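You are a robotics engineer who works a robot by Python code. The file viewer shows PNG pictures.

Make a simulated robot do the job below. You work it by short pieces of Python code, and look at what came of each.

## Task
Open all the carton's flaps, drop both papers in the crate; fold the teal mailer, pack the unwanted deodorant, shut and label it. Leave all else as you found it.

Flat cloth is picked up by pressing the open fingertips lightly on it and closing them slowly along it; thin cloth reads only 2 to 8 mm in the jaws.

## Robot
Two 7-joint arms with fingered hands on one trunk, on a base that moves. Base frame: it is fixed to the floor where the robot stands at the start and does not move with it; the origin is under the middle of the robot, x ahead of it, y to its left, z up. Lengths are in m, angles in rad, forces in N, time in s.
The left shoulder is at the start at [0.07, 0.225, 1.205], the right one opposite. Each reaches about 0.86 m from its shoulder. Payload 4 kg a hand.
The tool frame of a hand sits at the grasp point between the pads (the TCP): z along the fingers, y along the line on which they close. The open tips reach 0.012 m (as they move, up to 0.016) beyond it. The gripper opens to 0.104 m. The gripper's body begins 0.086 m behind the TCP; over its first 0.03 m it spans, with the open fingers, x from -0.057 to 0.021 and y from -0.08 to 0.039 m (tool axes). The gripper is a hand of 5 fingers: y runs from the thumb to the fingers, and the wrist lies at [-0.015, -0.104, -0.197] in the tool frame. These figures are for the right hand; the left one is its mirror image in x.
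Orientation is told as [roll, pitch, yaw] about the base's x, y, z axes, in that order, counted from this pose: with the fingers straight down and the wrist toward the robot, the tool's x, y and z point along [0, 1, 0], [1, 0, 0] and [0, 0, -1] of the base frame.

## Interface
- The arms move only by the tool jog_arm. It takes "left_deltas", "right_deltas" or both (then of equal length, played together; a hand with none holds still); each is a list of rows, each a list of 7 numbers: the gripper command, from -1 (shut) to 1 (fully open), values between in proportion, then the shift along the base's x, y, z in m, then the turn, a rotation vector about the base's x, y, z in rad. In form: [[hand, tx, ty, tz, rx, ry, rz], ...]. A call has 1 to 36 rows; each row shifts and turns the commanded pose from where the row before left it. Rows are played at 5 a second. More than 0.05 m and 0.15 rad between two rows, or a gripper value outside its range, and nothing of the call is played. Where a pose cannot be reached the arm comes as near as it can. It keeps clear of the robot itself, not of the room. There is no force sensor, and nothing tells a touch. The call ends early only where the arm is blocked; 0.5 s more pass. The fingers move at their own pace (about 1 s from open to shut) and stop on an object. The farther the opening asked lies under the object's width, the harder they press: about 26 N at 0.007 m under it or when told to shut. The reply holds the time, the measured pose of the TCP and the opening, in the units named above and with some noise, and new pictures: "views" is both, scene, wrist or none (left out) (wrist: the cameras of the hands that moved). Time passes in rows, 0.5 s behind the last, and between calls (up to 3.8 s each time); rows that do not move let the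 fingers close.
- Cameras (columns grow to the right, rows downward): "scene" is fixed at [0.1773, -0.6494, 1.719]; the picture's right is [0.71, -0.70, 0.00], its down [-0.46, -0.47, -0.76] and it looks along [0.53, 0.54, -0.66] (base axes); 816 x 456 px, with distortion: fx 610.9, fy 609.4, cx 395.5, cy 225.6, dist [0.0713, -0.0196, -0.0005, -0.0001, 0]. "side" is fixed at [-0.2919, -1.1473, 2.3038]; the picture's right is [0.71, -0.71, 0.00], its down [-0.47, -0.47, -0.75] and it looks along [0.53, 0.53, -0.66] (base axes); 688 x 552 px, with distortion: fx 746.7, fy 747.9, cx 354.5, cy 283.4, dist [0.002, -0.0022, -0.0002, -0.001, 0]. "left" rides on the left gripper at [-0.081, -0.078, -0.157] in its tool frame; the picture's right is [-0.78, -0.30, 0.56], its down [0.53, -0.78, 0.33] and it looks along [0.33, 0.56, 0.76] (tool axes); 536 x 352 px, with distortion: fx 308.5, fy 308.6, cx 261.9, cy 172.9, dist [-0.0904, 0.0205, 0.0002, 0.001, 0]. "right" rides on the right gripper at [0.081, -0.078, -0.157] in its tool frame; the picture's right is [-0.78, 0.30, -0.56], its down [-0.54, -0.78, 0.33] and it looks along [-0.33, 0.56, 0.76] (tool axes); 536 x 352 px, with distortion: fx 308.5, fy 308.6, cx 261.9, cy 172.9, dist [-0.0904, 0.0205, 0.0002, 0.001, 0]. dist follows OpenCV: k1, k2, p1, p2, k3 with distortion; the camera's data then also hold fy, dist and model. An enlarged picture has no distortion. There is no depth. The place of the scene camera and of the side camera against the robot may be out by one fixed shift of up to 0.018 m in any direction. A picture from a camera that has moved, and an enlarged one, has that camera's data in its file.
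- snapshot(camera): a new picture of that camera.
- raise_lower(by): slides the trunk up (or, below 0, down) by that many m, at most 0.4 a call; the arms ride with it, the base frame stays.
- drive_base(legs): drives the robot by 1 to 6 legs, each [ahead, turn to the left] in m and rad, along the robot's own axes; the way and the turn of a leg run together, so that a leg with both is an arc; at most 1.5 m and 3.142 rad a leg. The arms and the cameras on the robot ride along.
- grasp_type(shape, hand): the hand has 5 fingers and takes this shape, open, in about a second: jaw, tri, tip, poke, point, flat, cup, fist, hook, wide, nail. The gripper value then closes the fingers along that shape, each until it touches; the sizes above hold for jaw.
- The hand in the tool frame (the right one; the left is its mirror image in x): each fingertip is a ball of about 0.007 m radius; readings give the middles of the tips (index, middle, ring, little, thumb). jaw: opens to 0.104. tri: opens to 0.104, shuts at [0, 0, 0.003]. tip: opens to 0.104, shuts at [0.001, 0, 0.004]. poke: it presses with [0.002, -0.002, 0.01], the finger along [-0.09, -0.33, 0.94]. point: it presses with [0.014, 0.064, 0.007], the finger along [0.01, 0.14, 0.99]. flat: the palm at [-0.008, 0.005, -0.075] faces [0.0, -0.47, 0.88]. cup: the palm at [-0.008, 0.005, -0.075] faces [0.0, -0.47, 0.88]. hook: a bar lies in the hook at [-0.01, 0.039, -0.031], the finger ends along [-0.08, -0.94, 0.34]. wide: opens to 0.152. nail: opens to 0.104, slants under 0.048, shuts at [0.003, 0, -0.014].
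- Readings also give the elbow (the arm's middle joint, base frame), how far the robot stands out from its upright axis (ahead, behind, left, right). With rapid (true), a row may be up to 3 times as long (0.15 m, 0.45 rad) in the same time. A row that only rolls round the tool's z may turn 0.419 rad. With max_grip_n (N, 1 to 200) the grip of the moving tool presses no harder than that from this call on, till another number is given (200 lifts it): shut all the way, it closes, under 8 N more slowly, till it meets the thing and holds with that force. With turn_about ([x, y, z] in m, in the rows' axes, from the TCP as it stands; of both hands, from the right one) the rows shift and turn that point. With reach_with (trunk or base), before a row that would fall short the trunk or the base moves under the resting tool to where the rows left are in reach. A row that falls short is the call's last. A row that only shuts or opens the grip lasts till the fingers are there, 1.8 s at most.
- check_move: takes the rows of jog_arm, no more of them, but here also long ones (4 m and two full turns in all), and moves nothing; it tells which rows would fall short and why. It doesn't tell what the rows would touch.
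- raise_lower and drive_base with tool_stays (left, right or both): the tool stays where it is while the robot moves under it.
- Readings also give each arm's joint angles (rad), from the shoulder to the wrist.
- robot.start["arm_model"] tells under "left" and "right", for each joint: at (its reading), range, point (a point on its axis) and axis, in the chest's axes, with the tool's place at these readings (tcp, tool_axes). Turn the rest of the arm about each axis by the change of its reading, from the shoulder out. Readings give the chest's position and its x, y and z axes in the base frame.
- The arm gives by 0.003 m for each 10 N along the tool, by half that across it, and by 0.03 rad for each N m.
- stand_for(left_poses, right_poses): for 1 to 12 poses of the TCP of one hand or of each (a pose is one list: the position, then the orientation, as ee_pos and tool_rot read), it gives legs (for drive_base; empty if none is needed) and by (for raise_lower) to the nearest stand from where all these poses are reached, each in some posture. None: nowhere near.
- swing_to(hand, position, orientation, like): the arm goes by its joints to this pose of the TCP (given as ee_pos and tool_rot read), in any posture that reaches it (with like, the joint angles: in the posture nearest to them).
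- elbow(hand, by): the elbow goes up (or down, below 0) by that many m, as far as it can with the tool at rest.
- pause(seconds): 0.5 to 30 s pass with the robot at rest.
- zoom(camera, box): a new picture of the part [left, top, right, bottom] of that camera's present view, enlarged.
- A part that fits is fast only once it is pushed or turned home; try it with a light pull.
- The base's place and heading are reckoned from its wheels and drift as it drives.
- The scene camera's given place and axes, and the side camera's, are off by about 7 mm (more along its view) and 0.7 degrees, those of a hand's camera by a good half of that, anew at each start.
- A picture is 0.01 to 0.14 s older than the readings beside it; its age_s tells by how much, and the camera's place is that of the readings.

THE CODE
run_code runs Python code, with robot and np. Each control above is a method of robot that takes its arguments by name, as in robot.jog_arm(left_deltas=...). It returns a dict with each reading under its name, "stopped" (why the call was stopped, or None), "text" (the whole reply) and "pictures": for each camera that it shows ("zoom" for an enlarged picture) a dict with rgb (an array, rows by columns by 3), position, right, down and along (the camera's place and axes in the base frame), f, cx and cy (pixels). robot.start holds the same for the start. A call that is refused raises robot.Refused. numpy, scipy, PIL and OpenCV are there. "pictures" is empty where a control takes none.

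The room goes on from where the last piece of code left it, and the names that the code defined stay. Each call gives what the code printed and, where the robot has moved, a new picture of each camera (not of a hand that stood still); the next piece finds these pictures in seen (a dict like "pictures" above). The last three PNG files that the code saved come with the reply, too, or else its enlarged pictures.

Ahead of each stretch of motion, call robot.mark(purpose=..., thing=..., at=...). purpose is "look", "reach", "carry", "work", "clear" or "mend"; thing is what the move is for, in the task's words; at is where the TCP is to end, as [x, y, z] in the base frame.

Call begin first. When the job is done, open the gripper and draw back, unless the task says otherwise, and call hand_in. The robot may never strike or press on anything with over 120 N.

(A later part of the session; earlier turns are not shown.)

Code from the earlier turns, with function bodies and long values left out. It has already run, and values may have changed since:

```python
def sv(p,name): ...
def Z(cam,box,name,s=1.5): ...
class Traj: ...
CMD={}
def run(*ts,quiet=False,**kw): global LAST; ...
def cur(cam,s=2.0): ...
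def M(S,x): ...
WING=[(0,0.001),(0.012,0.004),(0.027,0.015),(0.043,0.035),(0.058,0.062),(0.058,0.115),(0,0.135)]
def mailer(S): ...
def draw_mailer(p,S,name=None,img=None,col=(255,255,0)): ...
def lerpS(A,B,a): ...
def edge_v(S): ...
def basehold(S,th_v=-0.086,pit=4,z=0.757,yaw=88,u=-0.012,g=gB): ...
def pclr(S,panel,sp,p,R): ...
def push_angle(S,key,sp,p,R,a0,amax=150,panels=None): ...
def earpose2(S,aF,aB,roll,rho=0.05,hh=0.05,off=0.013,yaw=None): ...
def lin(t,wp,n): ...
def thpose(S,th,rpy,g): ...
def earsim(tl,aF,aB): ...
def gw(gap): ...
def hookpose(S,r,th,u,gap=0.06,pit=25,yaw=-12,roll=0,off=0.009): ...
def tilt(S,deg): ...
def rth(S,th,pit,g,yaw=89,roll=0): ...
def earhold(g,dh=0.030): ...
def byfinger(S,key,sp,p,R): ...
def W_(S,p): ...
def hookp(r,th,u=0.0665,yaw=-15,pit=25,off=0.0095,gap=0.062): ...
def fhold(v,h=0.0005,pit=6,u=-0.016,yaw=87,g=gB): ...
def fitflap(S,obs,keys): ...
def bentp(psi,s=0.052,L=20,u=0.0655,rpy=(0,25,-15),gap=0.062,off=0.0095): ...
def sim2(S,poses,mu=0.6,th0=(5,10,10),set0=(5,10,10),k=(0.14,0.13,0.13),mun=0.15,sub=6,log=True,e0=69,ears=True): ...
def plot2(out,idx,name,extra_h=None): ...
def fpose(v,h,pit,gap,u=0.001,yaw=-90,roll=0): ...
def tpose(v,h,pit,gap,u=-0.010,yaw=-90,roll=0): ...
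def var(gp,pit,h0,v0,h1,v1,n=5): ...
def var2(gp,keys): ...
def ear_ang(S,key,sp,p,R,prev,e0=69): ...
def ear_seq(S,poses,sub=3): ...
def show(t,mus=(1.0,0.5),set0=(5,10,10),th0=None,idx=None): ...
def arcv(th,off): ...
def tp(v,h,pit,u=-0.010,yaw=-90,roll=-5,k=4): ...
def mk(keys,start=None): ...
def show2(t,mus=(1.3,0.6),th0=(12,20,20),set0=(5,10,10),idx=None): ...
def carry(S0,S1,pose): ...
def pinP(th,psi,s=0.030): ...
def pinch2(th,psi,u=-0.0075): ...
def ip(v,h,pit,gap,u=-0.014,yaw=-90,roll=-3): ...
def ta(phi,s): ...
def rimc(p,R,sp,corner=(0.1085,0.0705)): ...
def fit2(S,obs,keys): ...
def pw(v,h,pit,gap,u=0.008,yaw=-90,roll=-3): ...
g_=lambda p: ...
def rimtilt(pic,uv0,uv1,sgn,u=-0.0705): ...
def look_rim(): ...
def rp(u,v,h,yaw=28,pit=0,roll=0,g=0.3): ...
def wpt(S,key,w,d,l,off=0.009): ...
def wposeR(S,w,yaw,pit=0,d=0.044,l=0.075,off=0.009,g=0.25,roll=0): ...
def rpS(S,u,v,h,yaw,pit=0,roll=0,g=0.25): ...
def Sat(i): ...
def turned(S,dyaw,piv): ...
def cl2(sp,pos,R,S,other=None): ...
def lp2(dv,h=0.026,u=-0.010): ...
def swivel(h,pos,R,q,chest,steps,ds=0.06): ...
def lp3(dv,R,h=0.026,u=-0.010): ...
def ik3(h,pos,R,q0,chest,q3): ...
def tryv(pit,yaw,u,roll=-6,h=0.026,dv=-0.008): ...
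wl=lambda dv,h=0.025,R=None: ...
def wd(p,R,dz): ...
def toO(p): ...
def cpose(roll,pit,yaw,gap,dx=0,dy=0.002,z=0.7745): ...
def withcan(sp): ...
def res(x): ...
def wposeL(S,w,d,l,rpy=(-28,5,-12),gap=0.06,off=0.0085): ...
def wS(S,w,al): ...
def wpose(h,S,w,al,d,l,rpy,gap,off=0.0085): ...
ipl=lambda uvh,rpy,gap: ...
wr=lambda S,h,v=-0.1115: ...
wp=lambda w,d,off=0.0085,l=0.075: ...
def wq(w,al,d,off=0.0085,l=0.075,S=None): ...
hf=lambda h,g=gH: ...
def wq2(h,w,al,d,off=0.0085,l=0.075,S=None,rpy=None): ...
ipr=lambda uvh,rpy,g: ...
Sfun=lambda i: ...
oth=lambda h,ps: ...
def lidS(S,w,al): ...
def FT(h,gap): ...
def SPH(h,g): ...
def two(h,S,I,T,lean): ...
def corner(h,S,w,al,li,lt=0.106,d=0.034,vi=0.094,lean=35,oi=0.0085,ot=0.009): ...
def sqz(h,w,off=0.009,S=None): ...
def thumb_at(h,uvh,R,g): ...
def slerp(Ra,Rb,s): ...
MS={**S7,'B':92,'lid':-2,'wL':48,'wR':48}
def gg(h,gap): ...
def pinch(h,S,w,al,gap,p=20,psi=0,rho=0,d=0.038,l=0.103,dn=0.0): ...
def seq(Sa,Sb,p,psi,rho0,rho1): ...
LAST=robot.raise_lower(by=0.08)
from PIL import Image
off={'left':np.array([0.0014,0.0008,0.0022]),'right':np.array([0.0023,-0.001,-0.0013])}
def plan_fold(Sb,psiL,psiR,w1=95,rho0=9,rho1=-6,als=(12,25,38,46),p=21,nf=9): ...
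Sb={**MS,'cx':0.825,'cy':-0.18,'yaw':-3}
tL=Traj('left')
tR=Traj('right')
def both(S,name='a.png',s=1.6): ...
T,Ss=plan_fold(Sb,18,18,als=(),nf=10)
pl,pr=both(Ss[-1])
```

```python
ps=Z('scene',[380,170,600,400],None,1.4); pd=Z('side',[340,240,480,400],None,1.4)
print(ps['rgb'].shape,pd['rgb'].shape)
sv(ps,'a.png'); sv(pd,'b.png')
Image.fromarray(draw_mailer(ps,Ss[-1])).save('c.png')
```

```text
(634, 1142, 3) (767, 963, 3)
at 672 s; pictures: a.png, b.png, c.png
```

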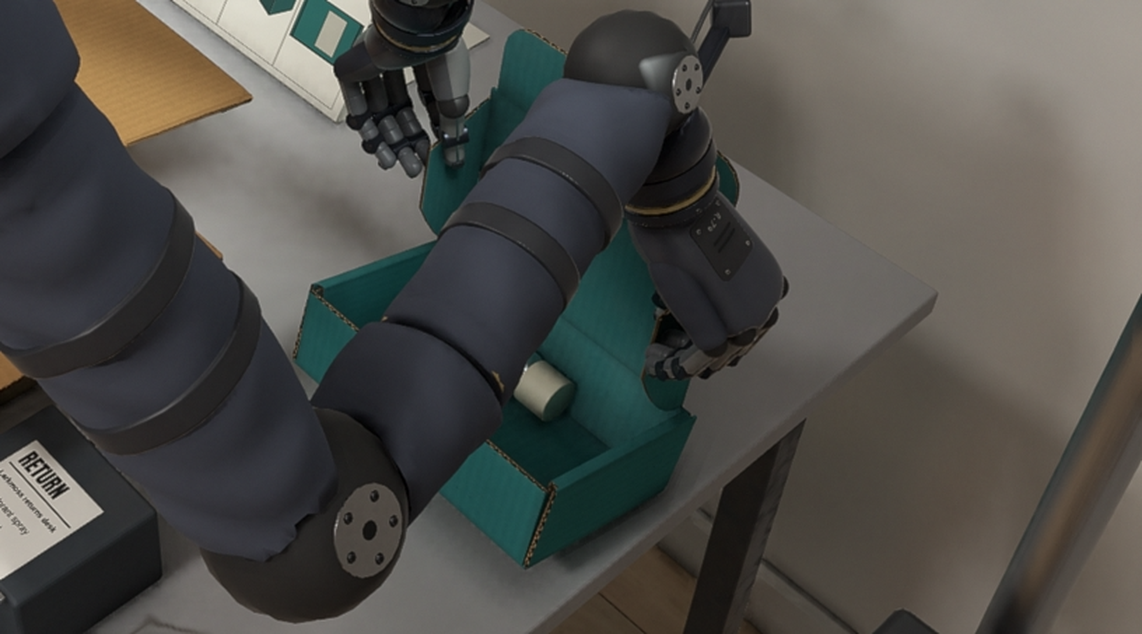

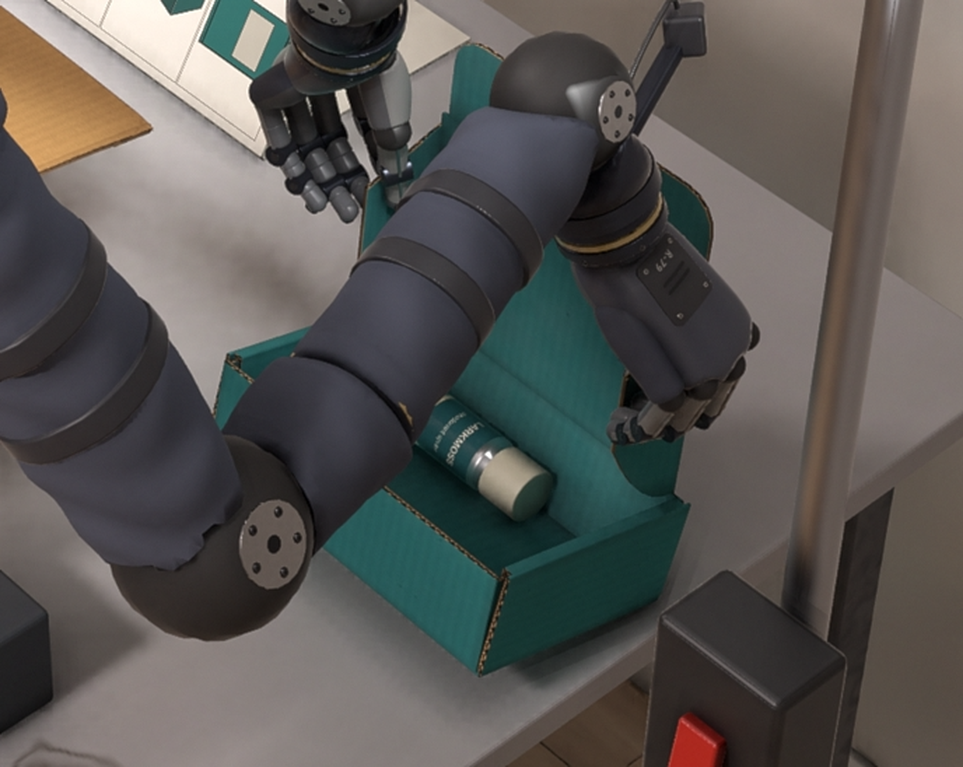

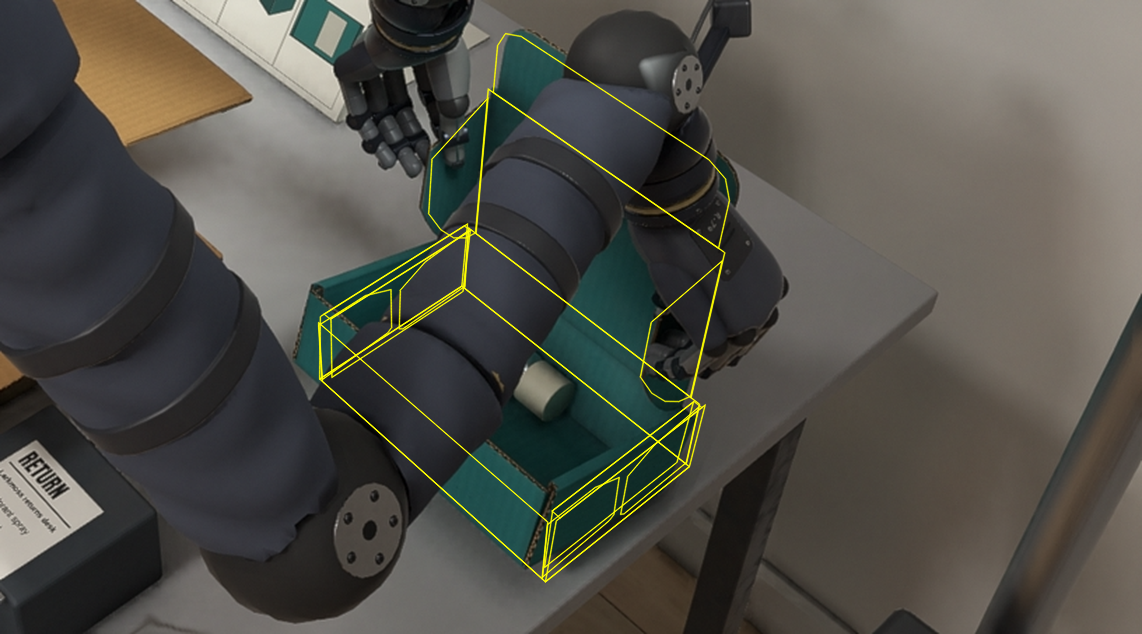

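```python
obs=[(ps,(315,288),'F',0.068,-0.1125),(ps,(551,487),'F',0.068,0.1125),(ps,(527,567),'R',0,-0.074),(ps,(294,360),'L',0,0.074),(ps,(696,417),'R',0.068,0.074),(ps,(668,486),'R',0,0.074),
     (pd,(229,356),'F',0.068,-0.1125),(pd,(504,574),'F',0.068,0.1125),(pd,(481,674),'R',0,-0.074),(pd,(689,506),'R',0.068,0.074),
     (ps,(492,92),'lid',0.143,0.105),(pd,(443,117),'lid',0.143,0.105),
     (pl,(306,493),'F',0.068,-0.1125),(pr,(1396-858,502),'F',0.068,0.1125)]
Sx=fit2({**Ss[-1],'pitch':-8,'z':0.76},obs,['cx','cy','z','yaw','pitch','roll','lid'])
print([np.round(M(Sx,x),4) for x in([0.074,0.1155,0],[0.074,-0.1155,0],[-0.074,0.1155,0],[-0.074,-0.1155,0])])
pl2,pr2=both(Sx,'b.png'); Image.fromarray(draw_mailer(ps,Sx)).save('c.png')
```

```text
{'cx': 0.7982, 'cy': -0.1799, 'z': 0.7716, 'yaw': -3.2385, 'pitch': 16.3876, 'roll': -0.4385, 'lid': 9.533} [-0. -0. -2.  0. -0. -2.  2. -1. -1. -1. -5.  4.  1.  2. -3.  0. -0. -2. -1. -2. -0. -2. -1. -1.  5.  2.  2. -5.]
[array([ 0.8753, -0.0685,  0.7499]), array([ 0.8628, -0.2992,  0.7516]), array([ 0.7336, -0.0605,  0.7916]), array([ 0.721 , -0.2912,  0.7933])]
at 672 s; pictures: b.png, c.png
```

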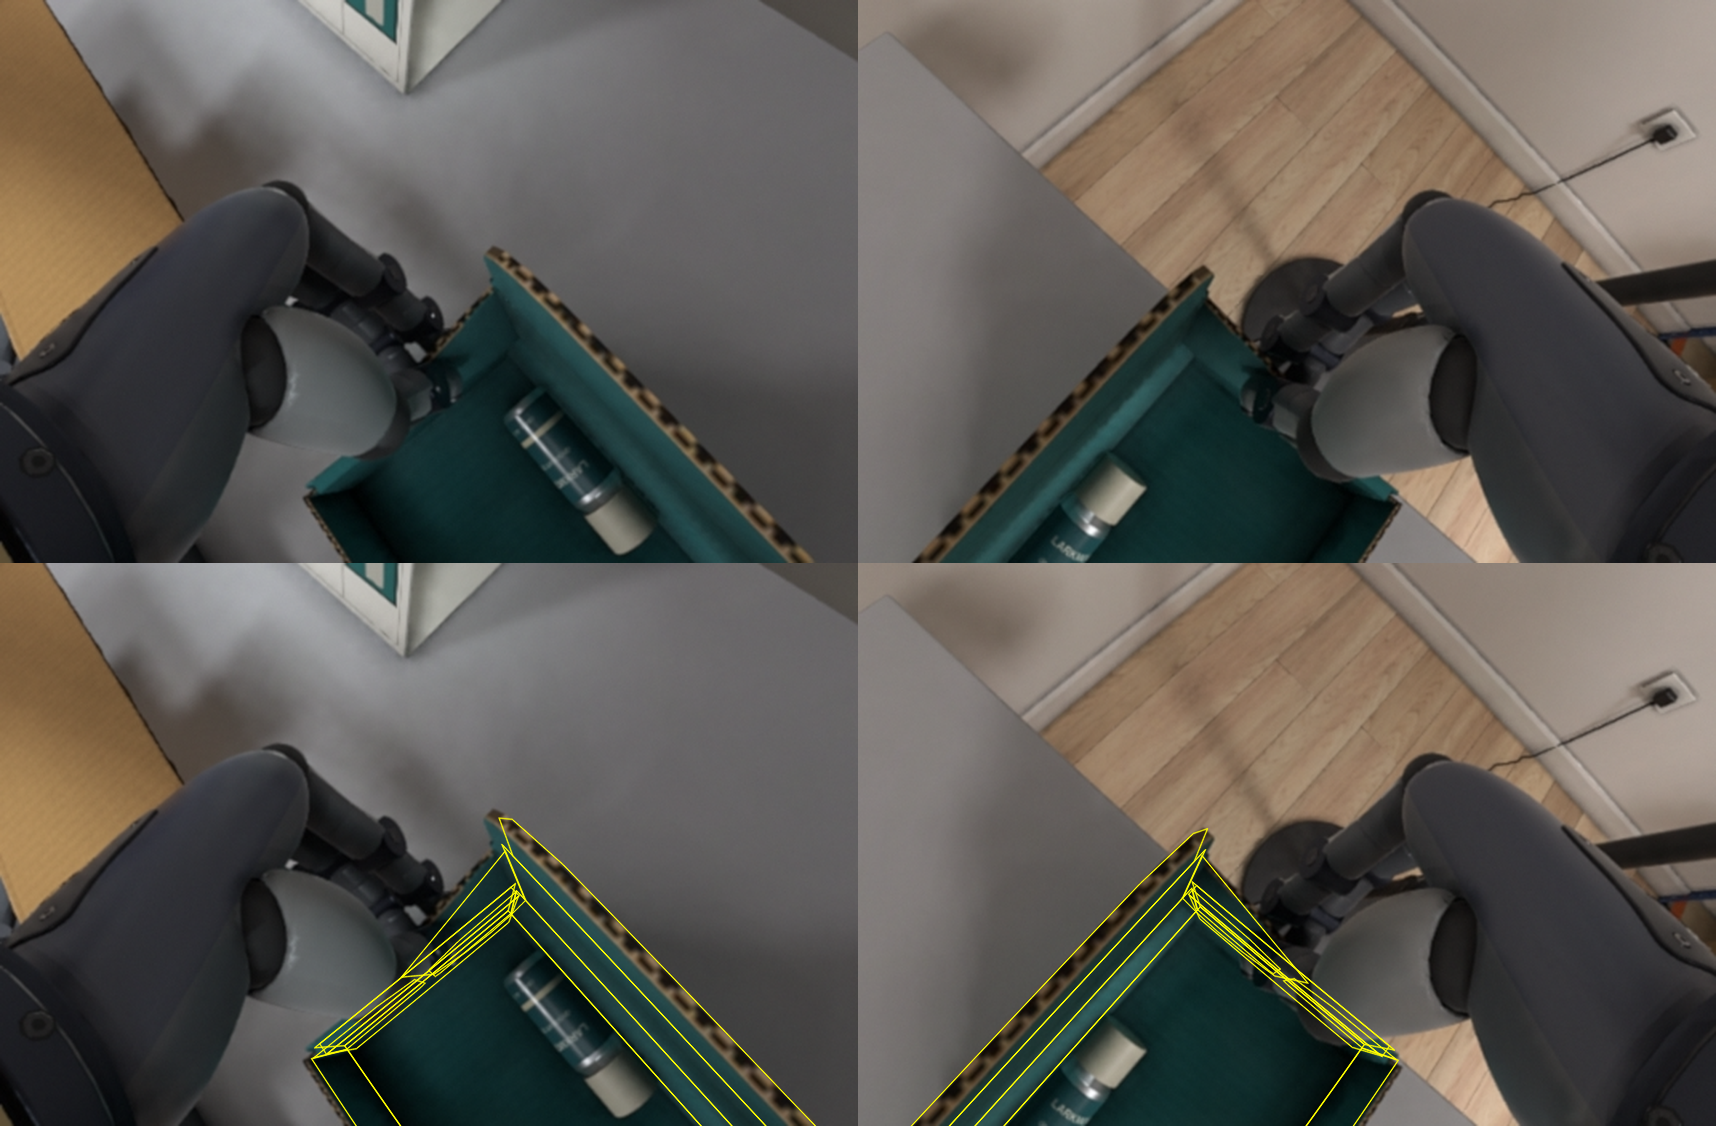

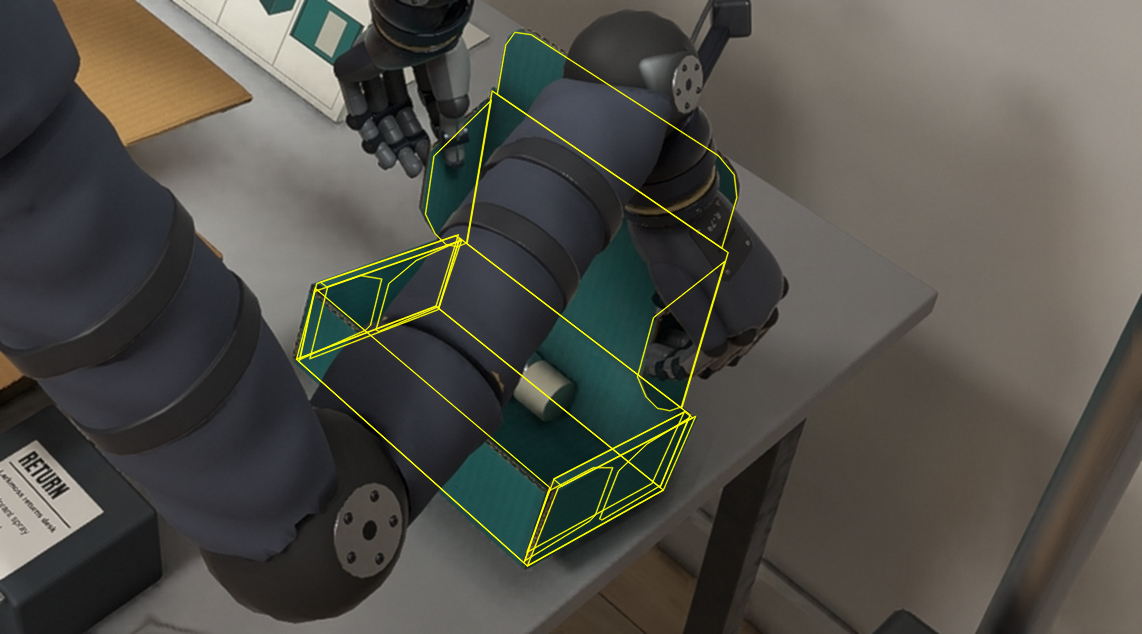

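```python
z1=Z('scene',[490,275,560,345],None,1.2); z2=Z('scene',[415,200,485,270],None,1.2)
z3=Z('side',[415,310,465,360],None,1.0)
def crop(p,img=None,w=620):
    im=p['rgb'] if img is None else img; H,W=im.shape[:2]; x0=(W-min(W,w))//2; return im[:547,x0:x0+min(W,w)]
Sy={**Sx,'wL':88,'wR':88}
Image.fromarray(np.vstack([np.hstack([crop(z) for z in(z2,z1,z3)]),np.hstack([crop(z,draw_mailer(z,Sy)) for z in(z2,z1,z3)])])).save('a.png')
z4=Z('left',[230,150,360,280],None,1.6); z5=Z('right',[170,150,300,280],None,1.6)
Image.fromarray(np.vstack([np.hstack([z['rgb'] for z in(z4,z5)]),np.hstack([draw_mailer(z,Sy) for z in(z4,z5)])])).save('b.png')
```

```text
Traceback (most recent call last):
  File "code409", line 6, in <module>
    Image.fromarray(np.vstack([np.hstack([crop(z) for z in(z2,z1,z3)]),np.hstack([crop(z,draw_mailer(z,Sy)) for z in(z2,z1,z3)])])).save('a.png')
                               ~~~~~~~~~^^^^^^^^^^^^^^^^^^^^^^^^^^^^^^
ValueError: all the input array dimensions except for the concatenation axis must match exactly, but along dimension 0, the array at index 0 has size 544 and the array at index 2 has size 547
at 672 s; pictures: 1082_zoom.png, 1083_zoom.png, 1084_zoom.png
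```

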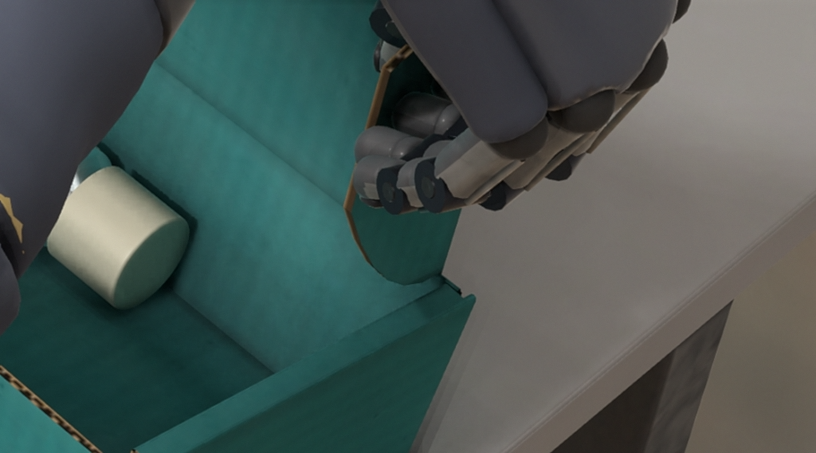

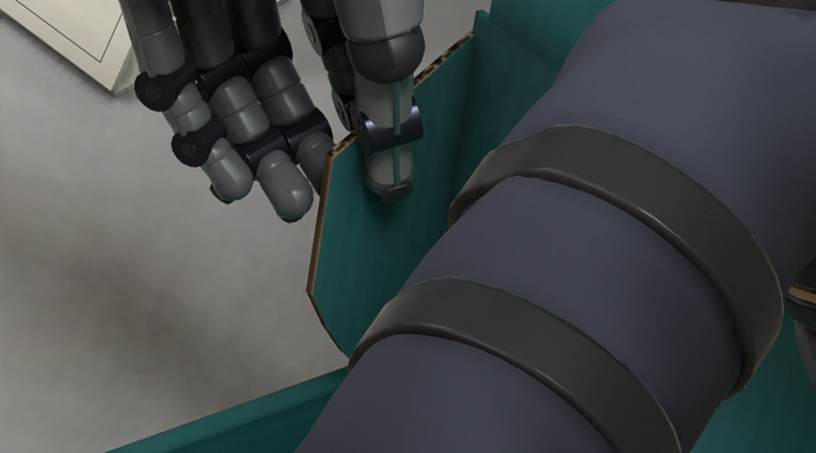

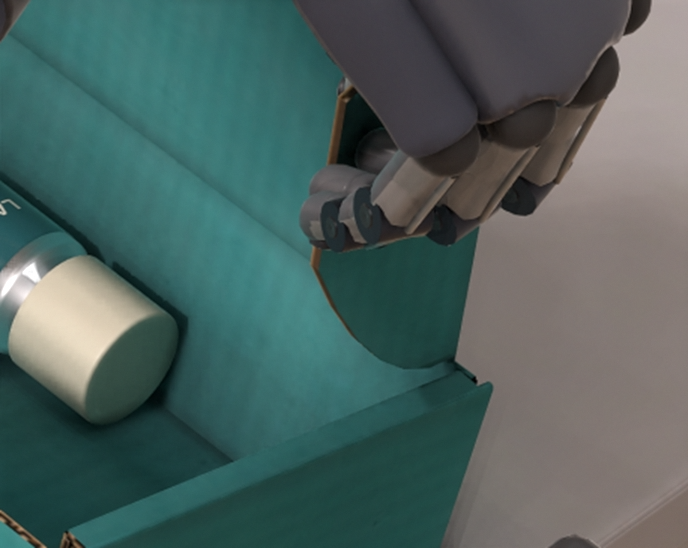

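```python
print(WING)
k=1.2
ob2=[(z2,(331*k,152*k),'wL',0.058,0.115),(z2,(309*k,291*k),'wL',0.058,WING[-3][1] if False else 0.052),(z1,(387*k,65*k),'wR',0.058,0.115),(z1,(347*k,207*k),'wR',0.058,0.052),(z3,(343,90),'wR',0.058,0.115),(z3,(314,262),'wR',0.058,0.052)]
Sy=fit2(Sx,obs+ob2,['cx','cy','z','yaw','pitch','roll','lid','wL','wR'])
z4=Z('left',[230,150,360,280],None,1.6); z5=Z('right',[170,150,300,280],None,1.6)
Image.fromarray(np.vstack([np.hstack([z['rgb'] for z in(z4,z5)]),np.hstack([draw_mailer(z,Sy) for z in(z4,z5)])])).save('b.png')
Image.fromarray(np.hstack([draw_mailer(z,Sy) for z in(z2,z1)])).save('a.png')
```

```text
[(0, 0.001), (0.012, 0.004), (0.027, 0.015), (0.043, 0.035), (0.058, 0.062), (0.058, 0.115), (0, 0.135)]
{'cx': 0.8018, 'cy': -0.1791, 'z': 0.7734, 'yaw': -2.7465, 'pitch': 14.4881, 'roll': 0.3307, 'lid': 7.4132, 'wL': 88.4248, 'wR': 93.765} [  0.  -1.   0.   1.   3.  -3.   4.  -4.   1.  -7.  -2.  -4.   2.   0.  -1.   1.   4.  -3.   2.  -9.   4.  -9.   3. -10.   4.   3.  -1.  -8.   1. -12.  -3.  14.   1. -12.  -8.  14.   1.  -7.  -5.
  18.]
at 672 s; pictures: b.png, a.png
```

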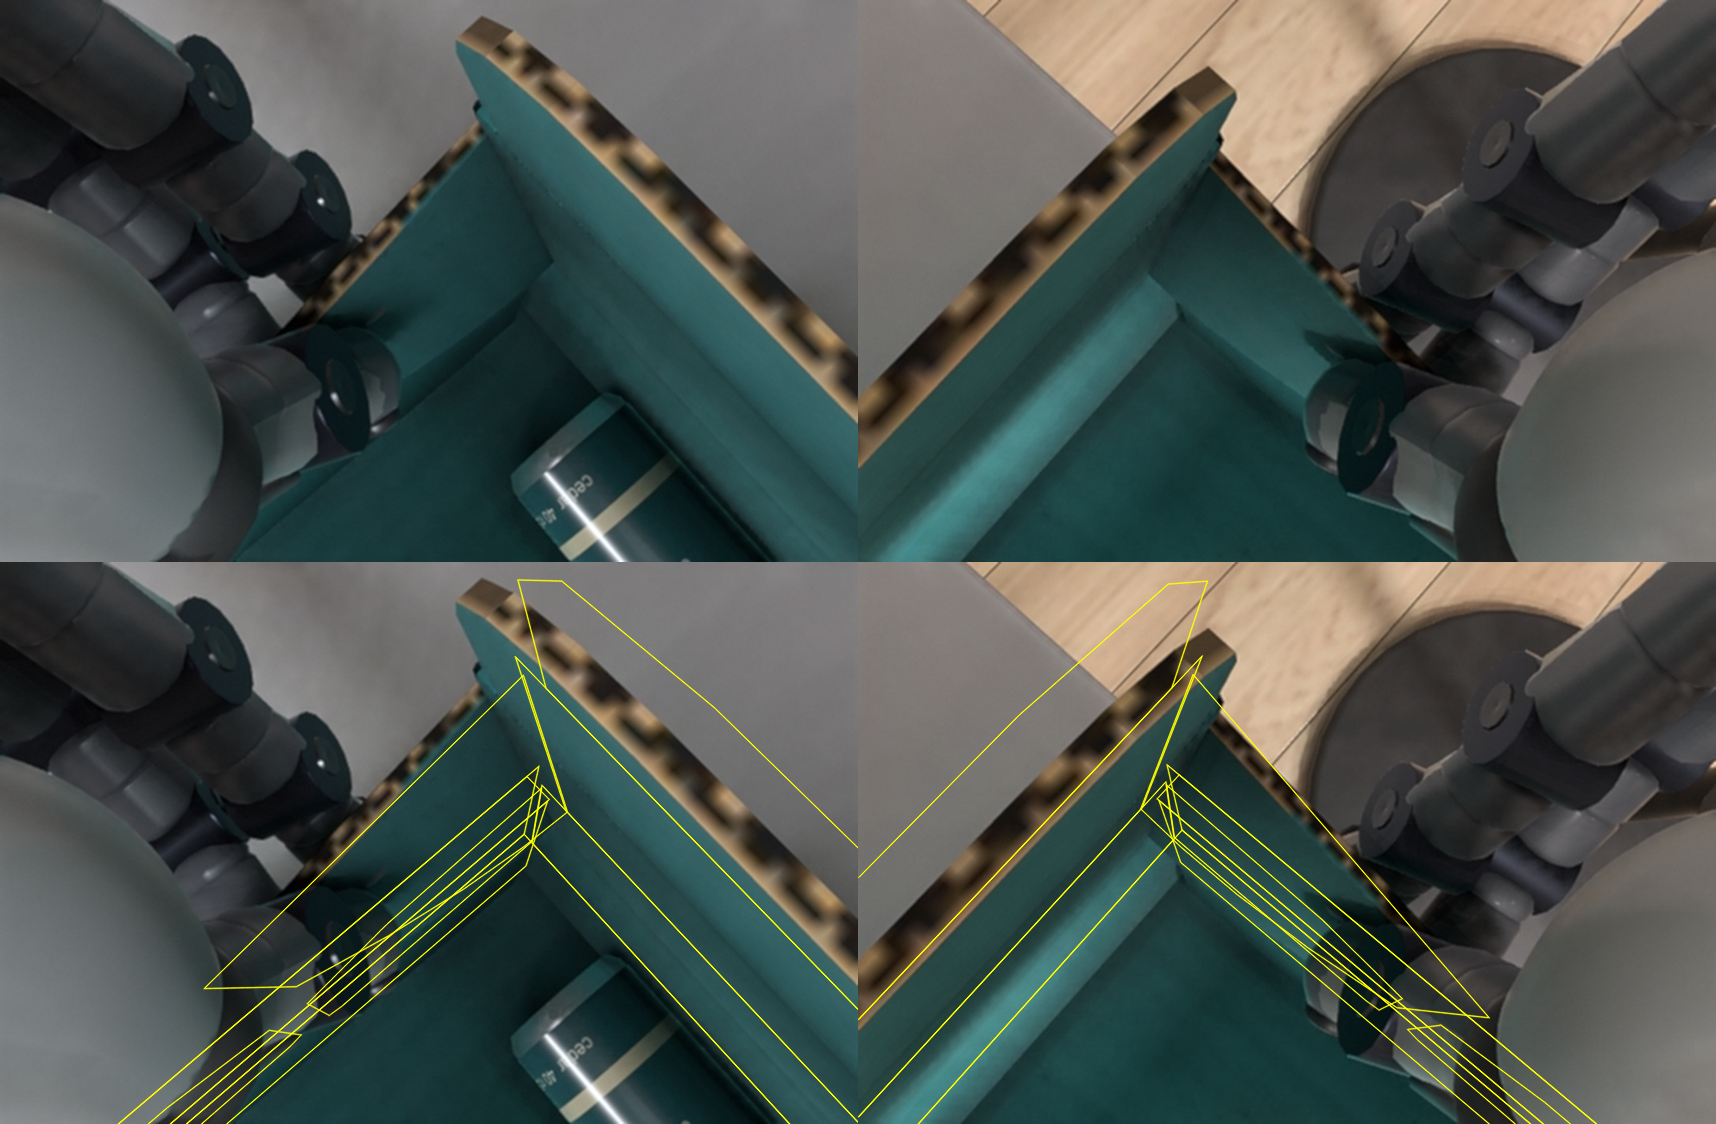

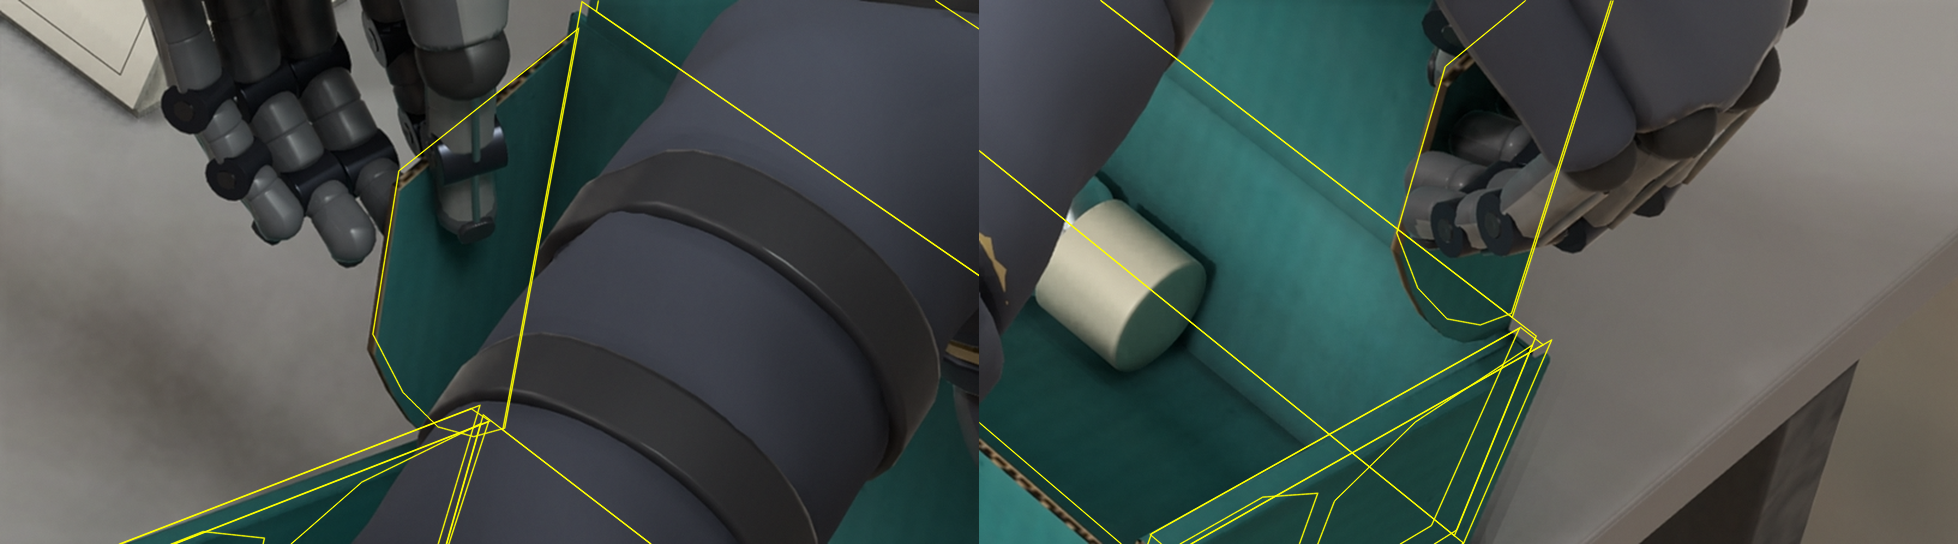

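```python
ob2=[(z2,(331*k,152*k),'wL',0.058,0.115),(z2,(309*k,291*k),'wL',0.058,0.062),(z2,(473*k,33*k),'wL',0.0,0.135),(z1,(387*k,65*k),'wR',0.058,0.115),(z1,(347*k,207*k),'wR',0.058,0.062),(z1,(442*k,276*k),'wR',0.0,0.001),(z3,(343,90),'wR',0.058,0.115),(z3,(314,262),'wR',0.058,0.062),(z3,(455,360),'wR',0.0,0.001)]
Sy=fit2(Sx,obs+ob2,['cx','cy','z','yaw','pitch','roll','lid','wL','wR'])
# wing angle from hand cams: direction of top edge relative to tuck edge, both back-projected on planes
def on_plane(p,uv,o,n):
    c,d=p['position'],None
    r=np.array(p['along'])+np.array(p['right'])*(uv[0]-p['cx'])/p['f']+np.array(p['down'])*(uv[1]-p['cy'])/p['f']; c=np.array(c)
    return c+r*((o-c)@n)/(r@n)
o,A,B,poly=mailer(Sy)['lid']; n=np.cross(A,B)
for z,pts,tk in((z4,[(480,128),(310,300)],[(520,48),(850,392)]),(z5,[(1217-858,158),(1410-858,358)],[(1185-858,100),(865-858,425)])):
    a=on_plane(z,pts[0],o+A*0.134,A); b=on_plane(z,pts[1],o+A*0.119,A)
    t0=on_plane(z,tk[0],o+A*0.205,A); t1=on_plane(z,tk[1],o+A*0.205,A)
    f=lambda x:np.round([(x-o)@B,(x-o)@n],4)
    print(f(a),f(b),f(t0),f(t1), np.degrees(np.arctan2((b-a)@B,(b-a)@n)),np.degrees(np.arctan2((t1-t0)@n,abs((t1-t0)@B))))
Image.fromarray(np.vstack([np.hstack([z['rgb'] for z in(z4,z5)]),np.hstack([draw_mailer(z,Sy) for z in(z4,z5)])])).save('b.png')
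```

```text
{'cx': 0.7981, 'cy': -0.1807, 'z': 0.7724, 'yaw': -3.3363, 'pitch': 16.1736, 'roll': -0.6631, 'lid': 8.5025, 'wL': 88.9066, 'wR': 91.6814} [-0.  0. -1. -0.  1. -2.  3. -1.  0. -2. -4.  3.  1.  2. -3. -0.  0. -2.  0. -3.  2. -3.  2. -3.  5.  3.  4. -5. -2.  3. -1.  1.  6.  4. -0. -1.  1. -2. -3. -4. -1.  4. -0.  0. -4. -2.]
[0.1074 0.0047] [0.1087 0.0363] [0.0924 0.0045] [0.0622 0.0048] 2.4998626721471995 0.5944873508367895
[-0.1037  0.0044] [-0.1038  0.0398] [-0.0917  0.0045] [-0.0645  0.0042] -0.16928308199631187 -0.725737484331758
at 672 s; pictures: b.png
```

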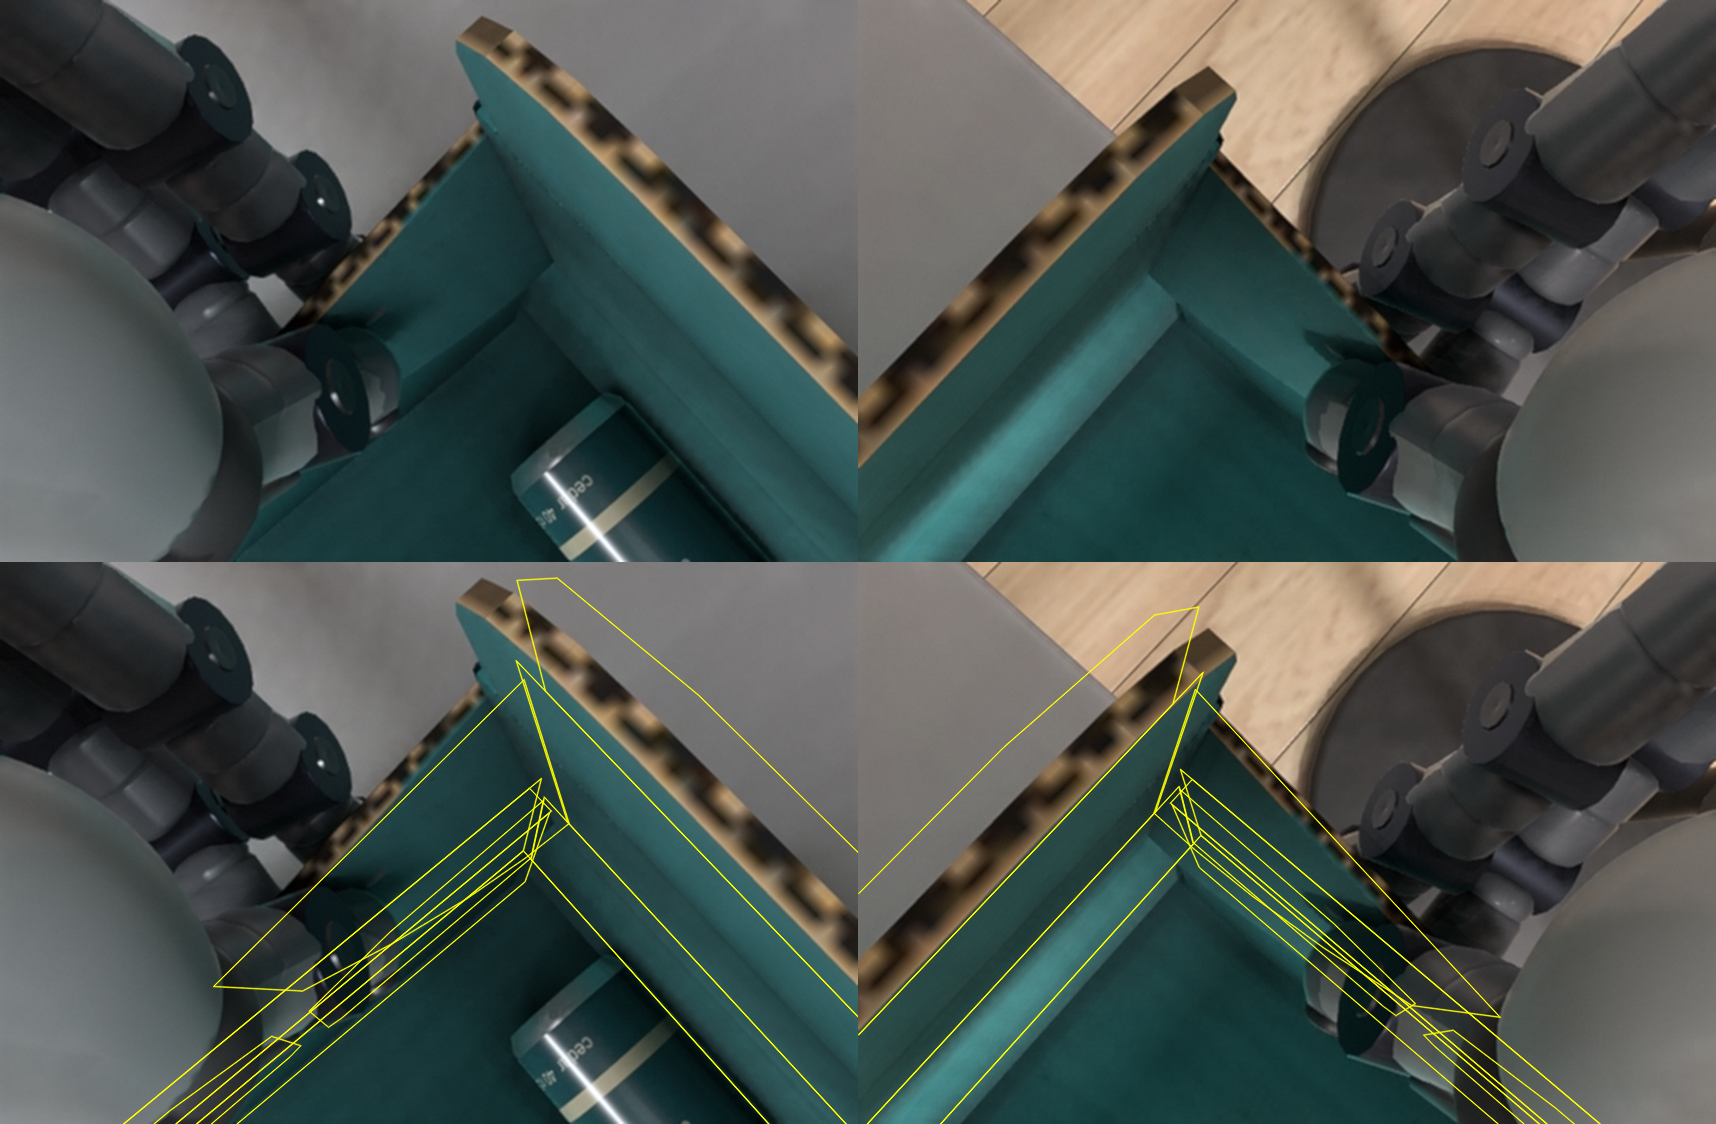

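```python
def arc_rows(T,rows,S,psi=18):
    for al,up,rho,wl,wr in rows:
        for h,w in(('left',wl),('right',wr)):
            if h not in T: continue
            P,R,g=pinch(h,S,w,al,None,p=21,psi=psi+(w-95),rho=rho); T[h].add(P+off[h]+np.array([0,0,up]),R,-1.0)
    return T
T={h:Traj(h) for h in('left','right')}
arc_rows(T,[(1,0.004,11,96,95.5),(2,0.007,13,97.5,96),(5,0.006,13,99,97),(10,0.003,12,99,97),(16,0,9,99,97),(22,0,6,99,97),(27,0,3.5,99,97),(30,0,2,99,97)],Sb)
print(robot.check_move(left_deltas=T['left'].rows(),right_deltas=T['right'].rows())['text'][:60])
robot.mark(purpose='work',thing='shut the mailer lid, wings inside',at=[float(x) for x in T['right'].p[-1]])
run(T['left'],T['right'],views='none')
Sg=lidS(Sb,91,30)
pl,pr=both(Sg)
ps=Z('scene',[380,170,600,400],None,1.4); pd=Z('side',[340,240,480,400],None,1.4)
Image.fromarray(np.vstack([ps['rgb'],draw_mailer(ps,Sg)])).save('b.png'); sv(pd,'c.png')
```

```text
every row is in reach
left fingertips at the last pose, as n
TEXT: ["left joints allow a turn about the tool's z of: [3.491, -0.524]", "right joints allow a turn about the tool's z of: [1.92, -6.109]"]
t 674.3 stopped None chest [0.3442, 0.0577, 1.3723] base [0.3462, 0.0576, -0.084]
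  left wide pos [0.8168, -0.0744, 0.895] rpy [-32.1  10.2  65.7] gap 0.0 err mm [-1.2  4.6  0.6] deg [ 0.7 -0.7  0.8]
    q [0.73, -0.091, -1.552, 1.278, 0.094, -1.681, 2.897] elbow [0.648, 0.2084, 1.1301]
  right jaw pos [0.8051, -0.2835, 0.8947] rpy [ 32.2  10.1 -71.9] gap 0.0 err mm [-3.1 -2.4  3.9] deg [-0.8 -0.7 -1. ]
    q [-0.12, 0.476, -0.234, 1.859, -0.084, -1.133, 1.85] elbow [0.3686, -0.3188, 1.0767]
at 674 s; pictures: scene, right, left, side, a.png, b.png, c.png
```

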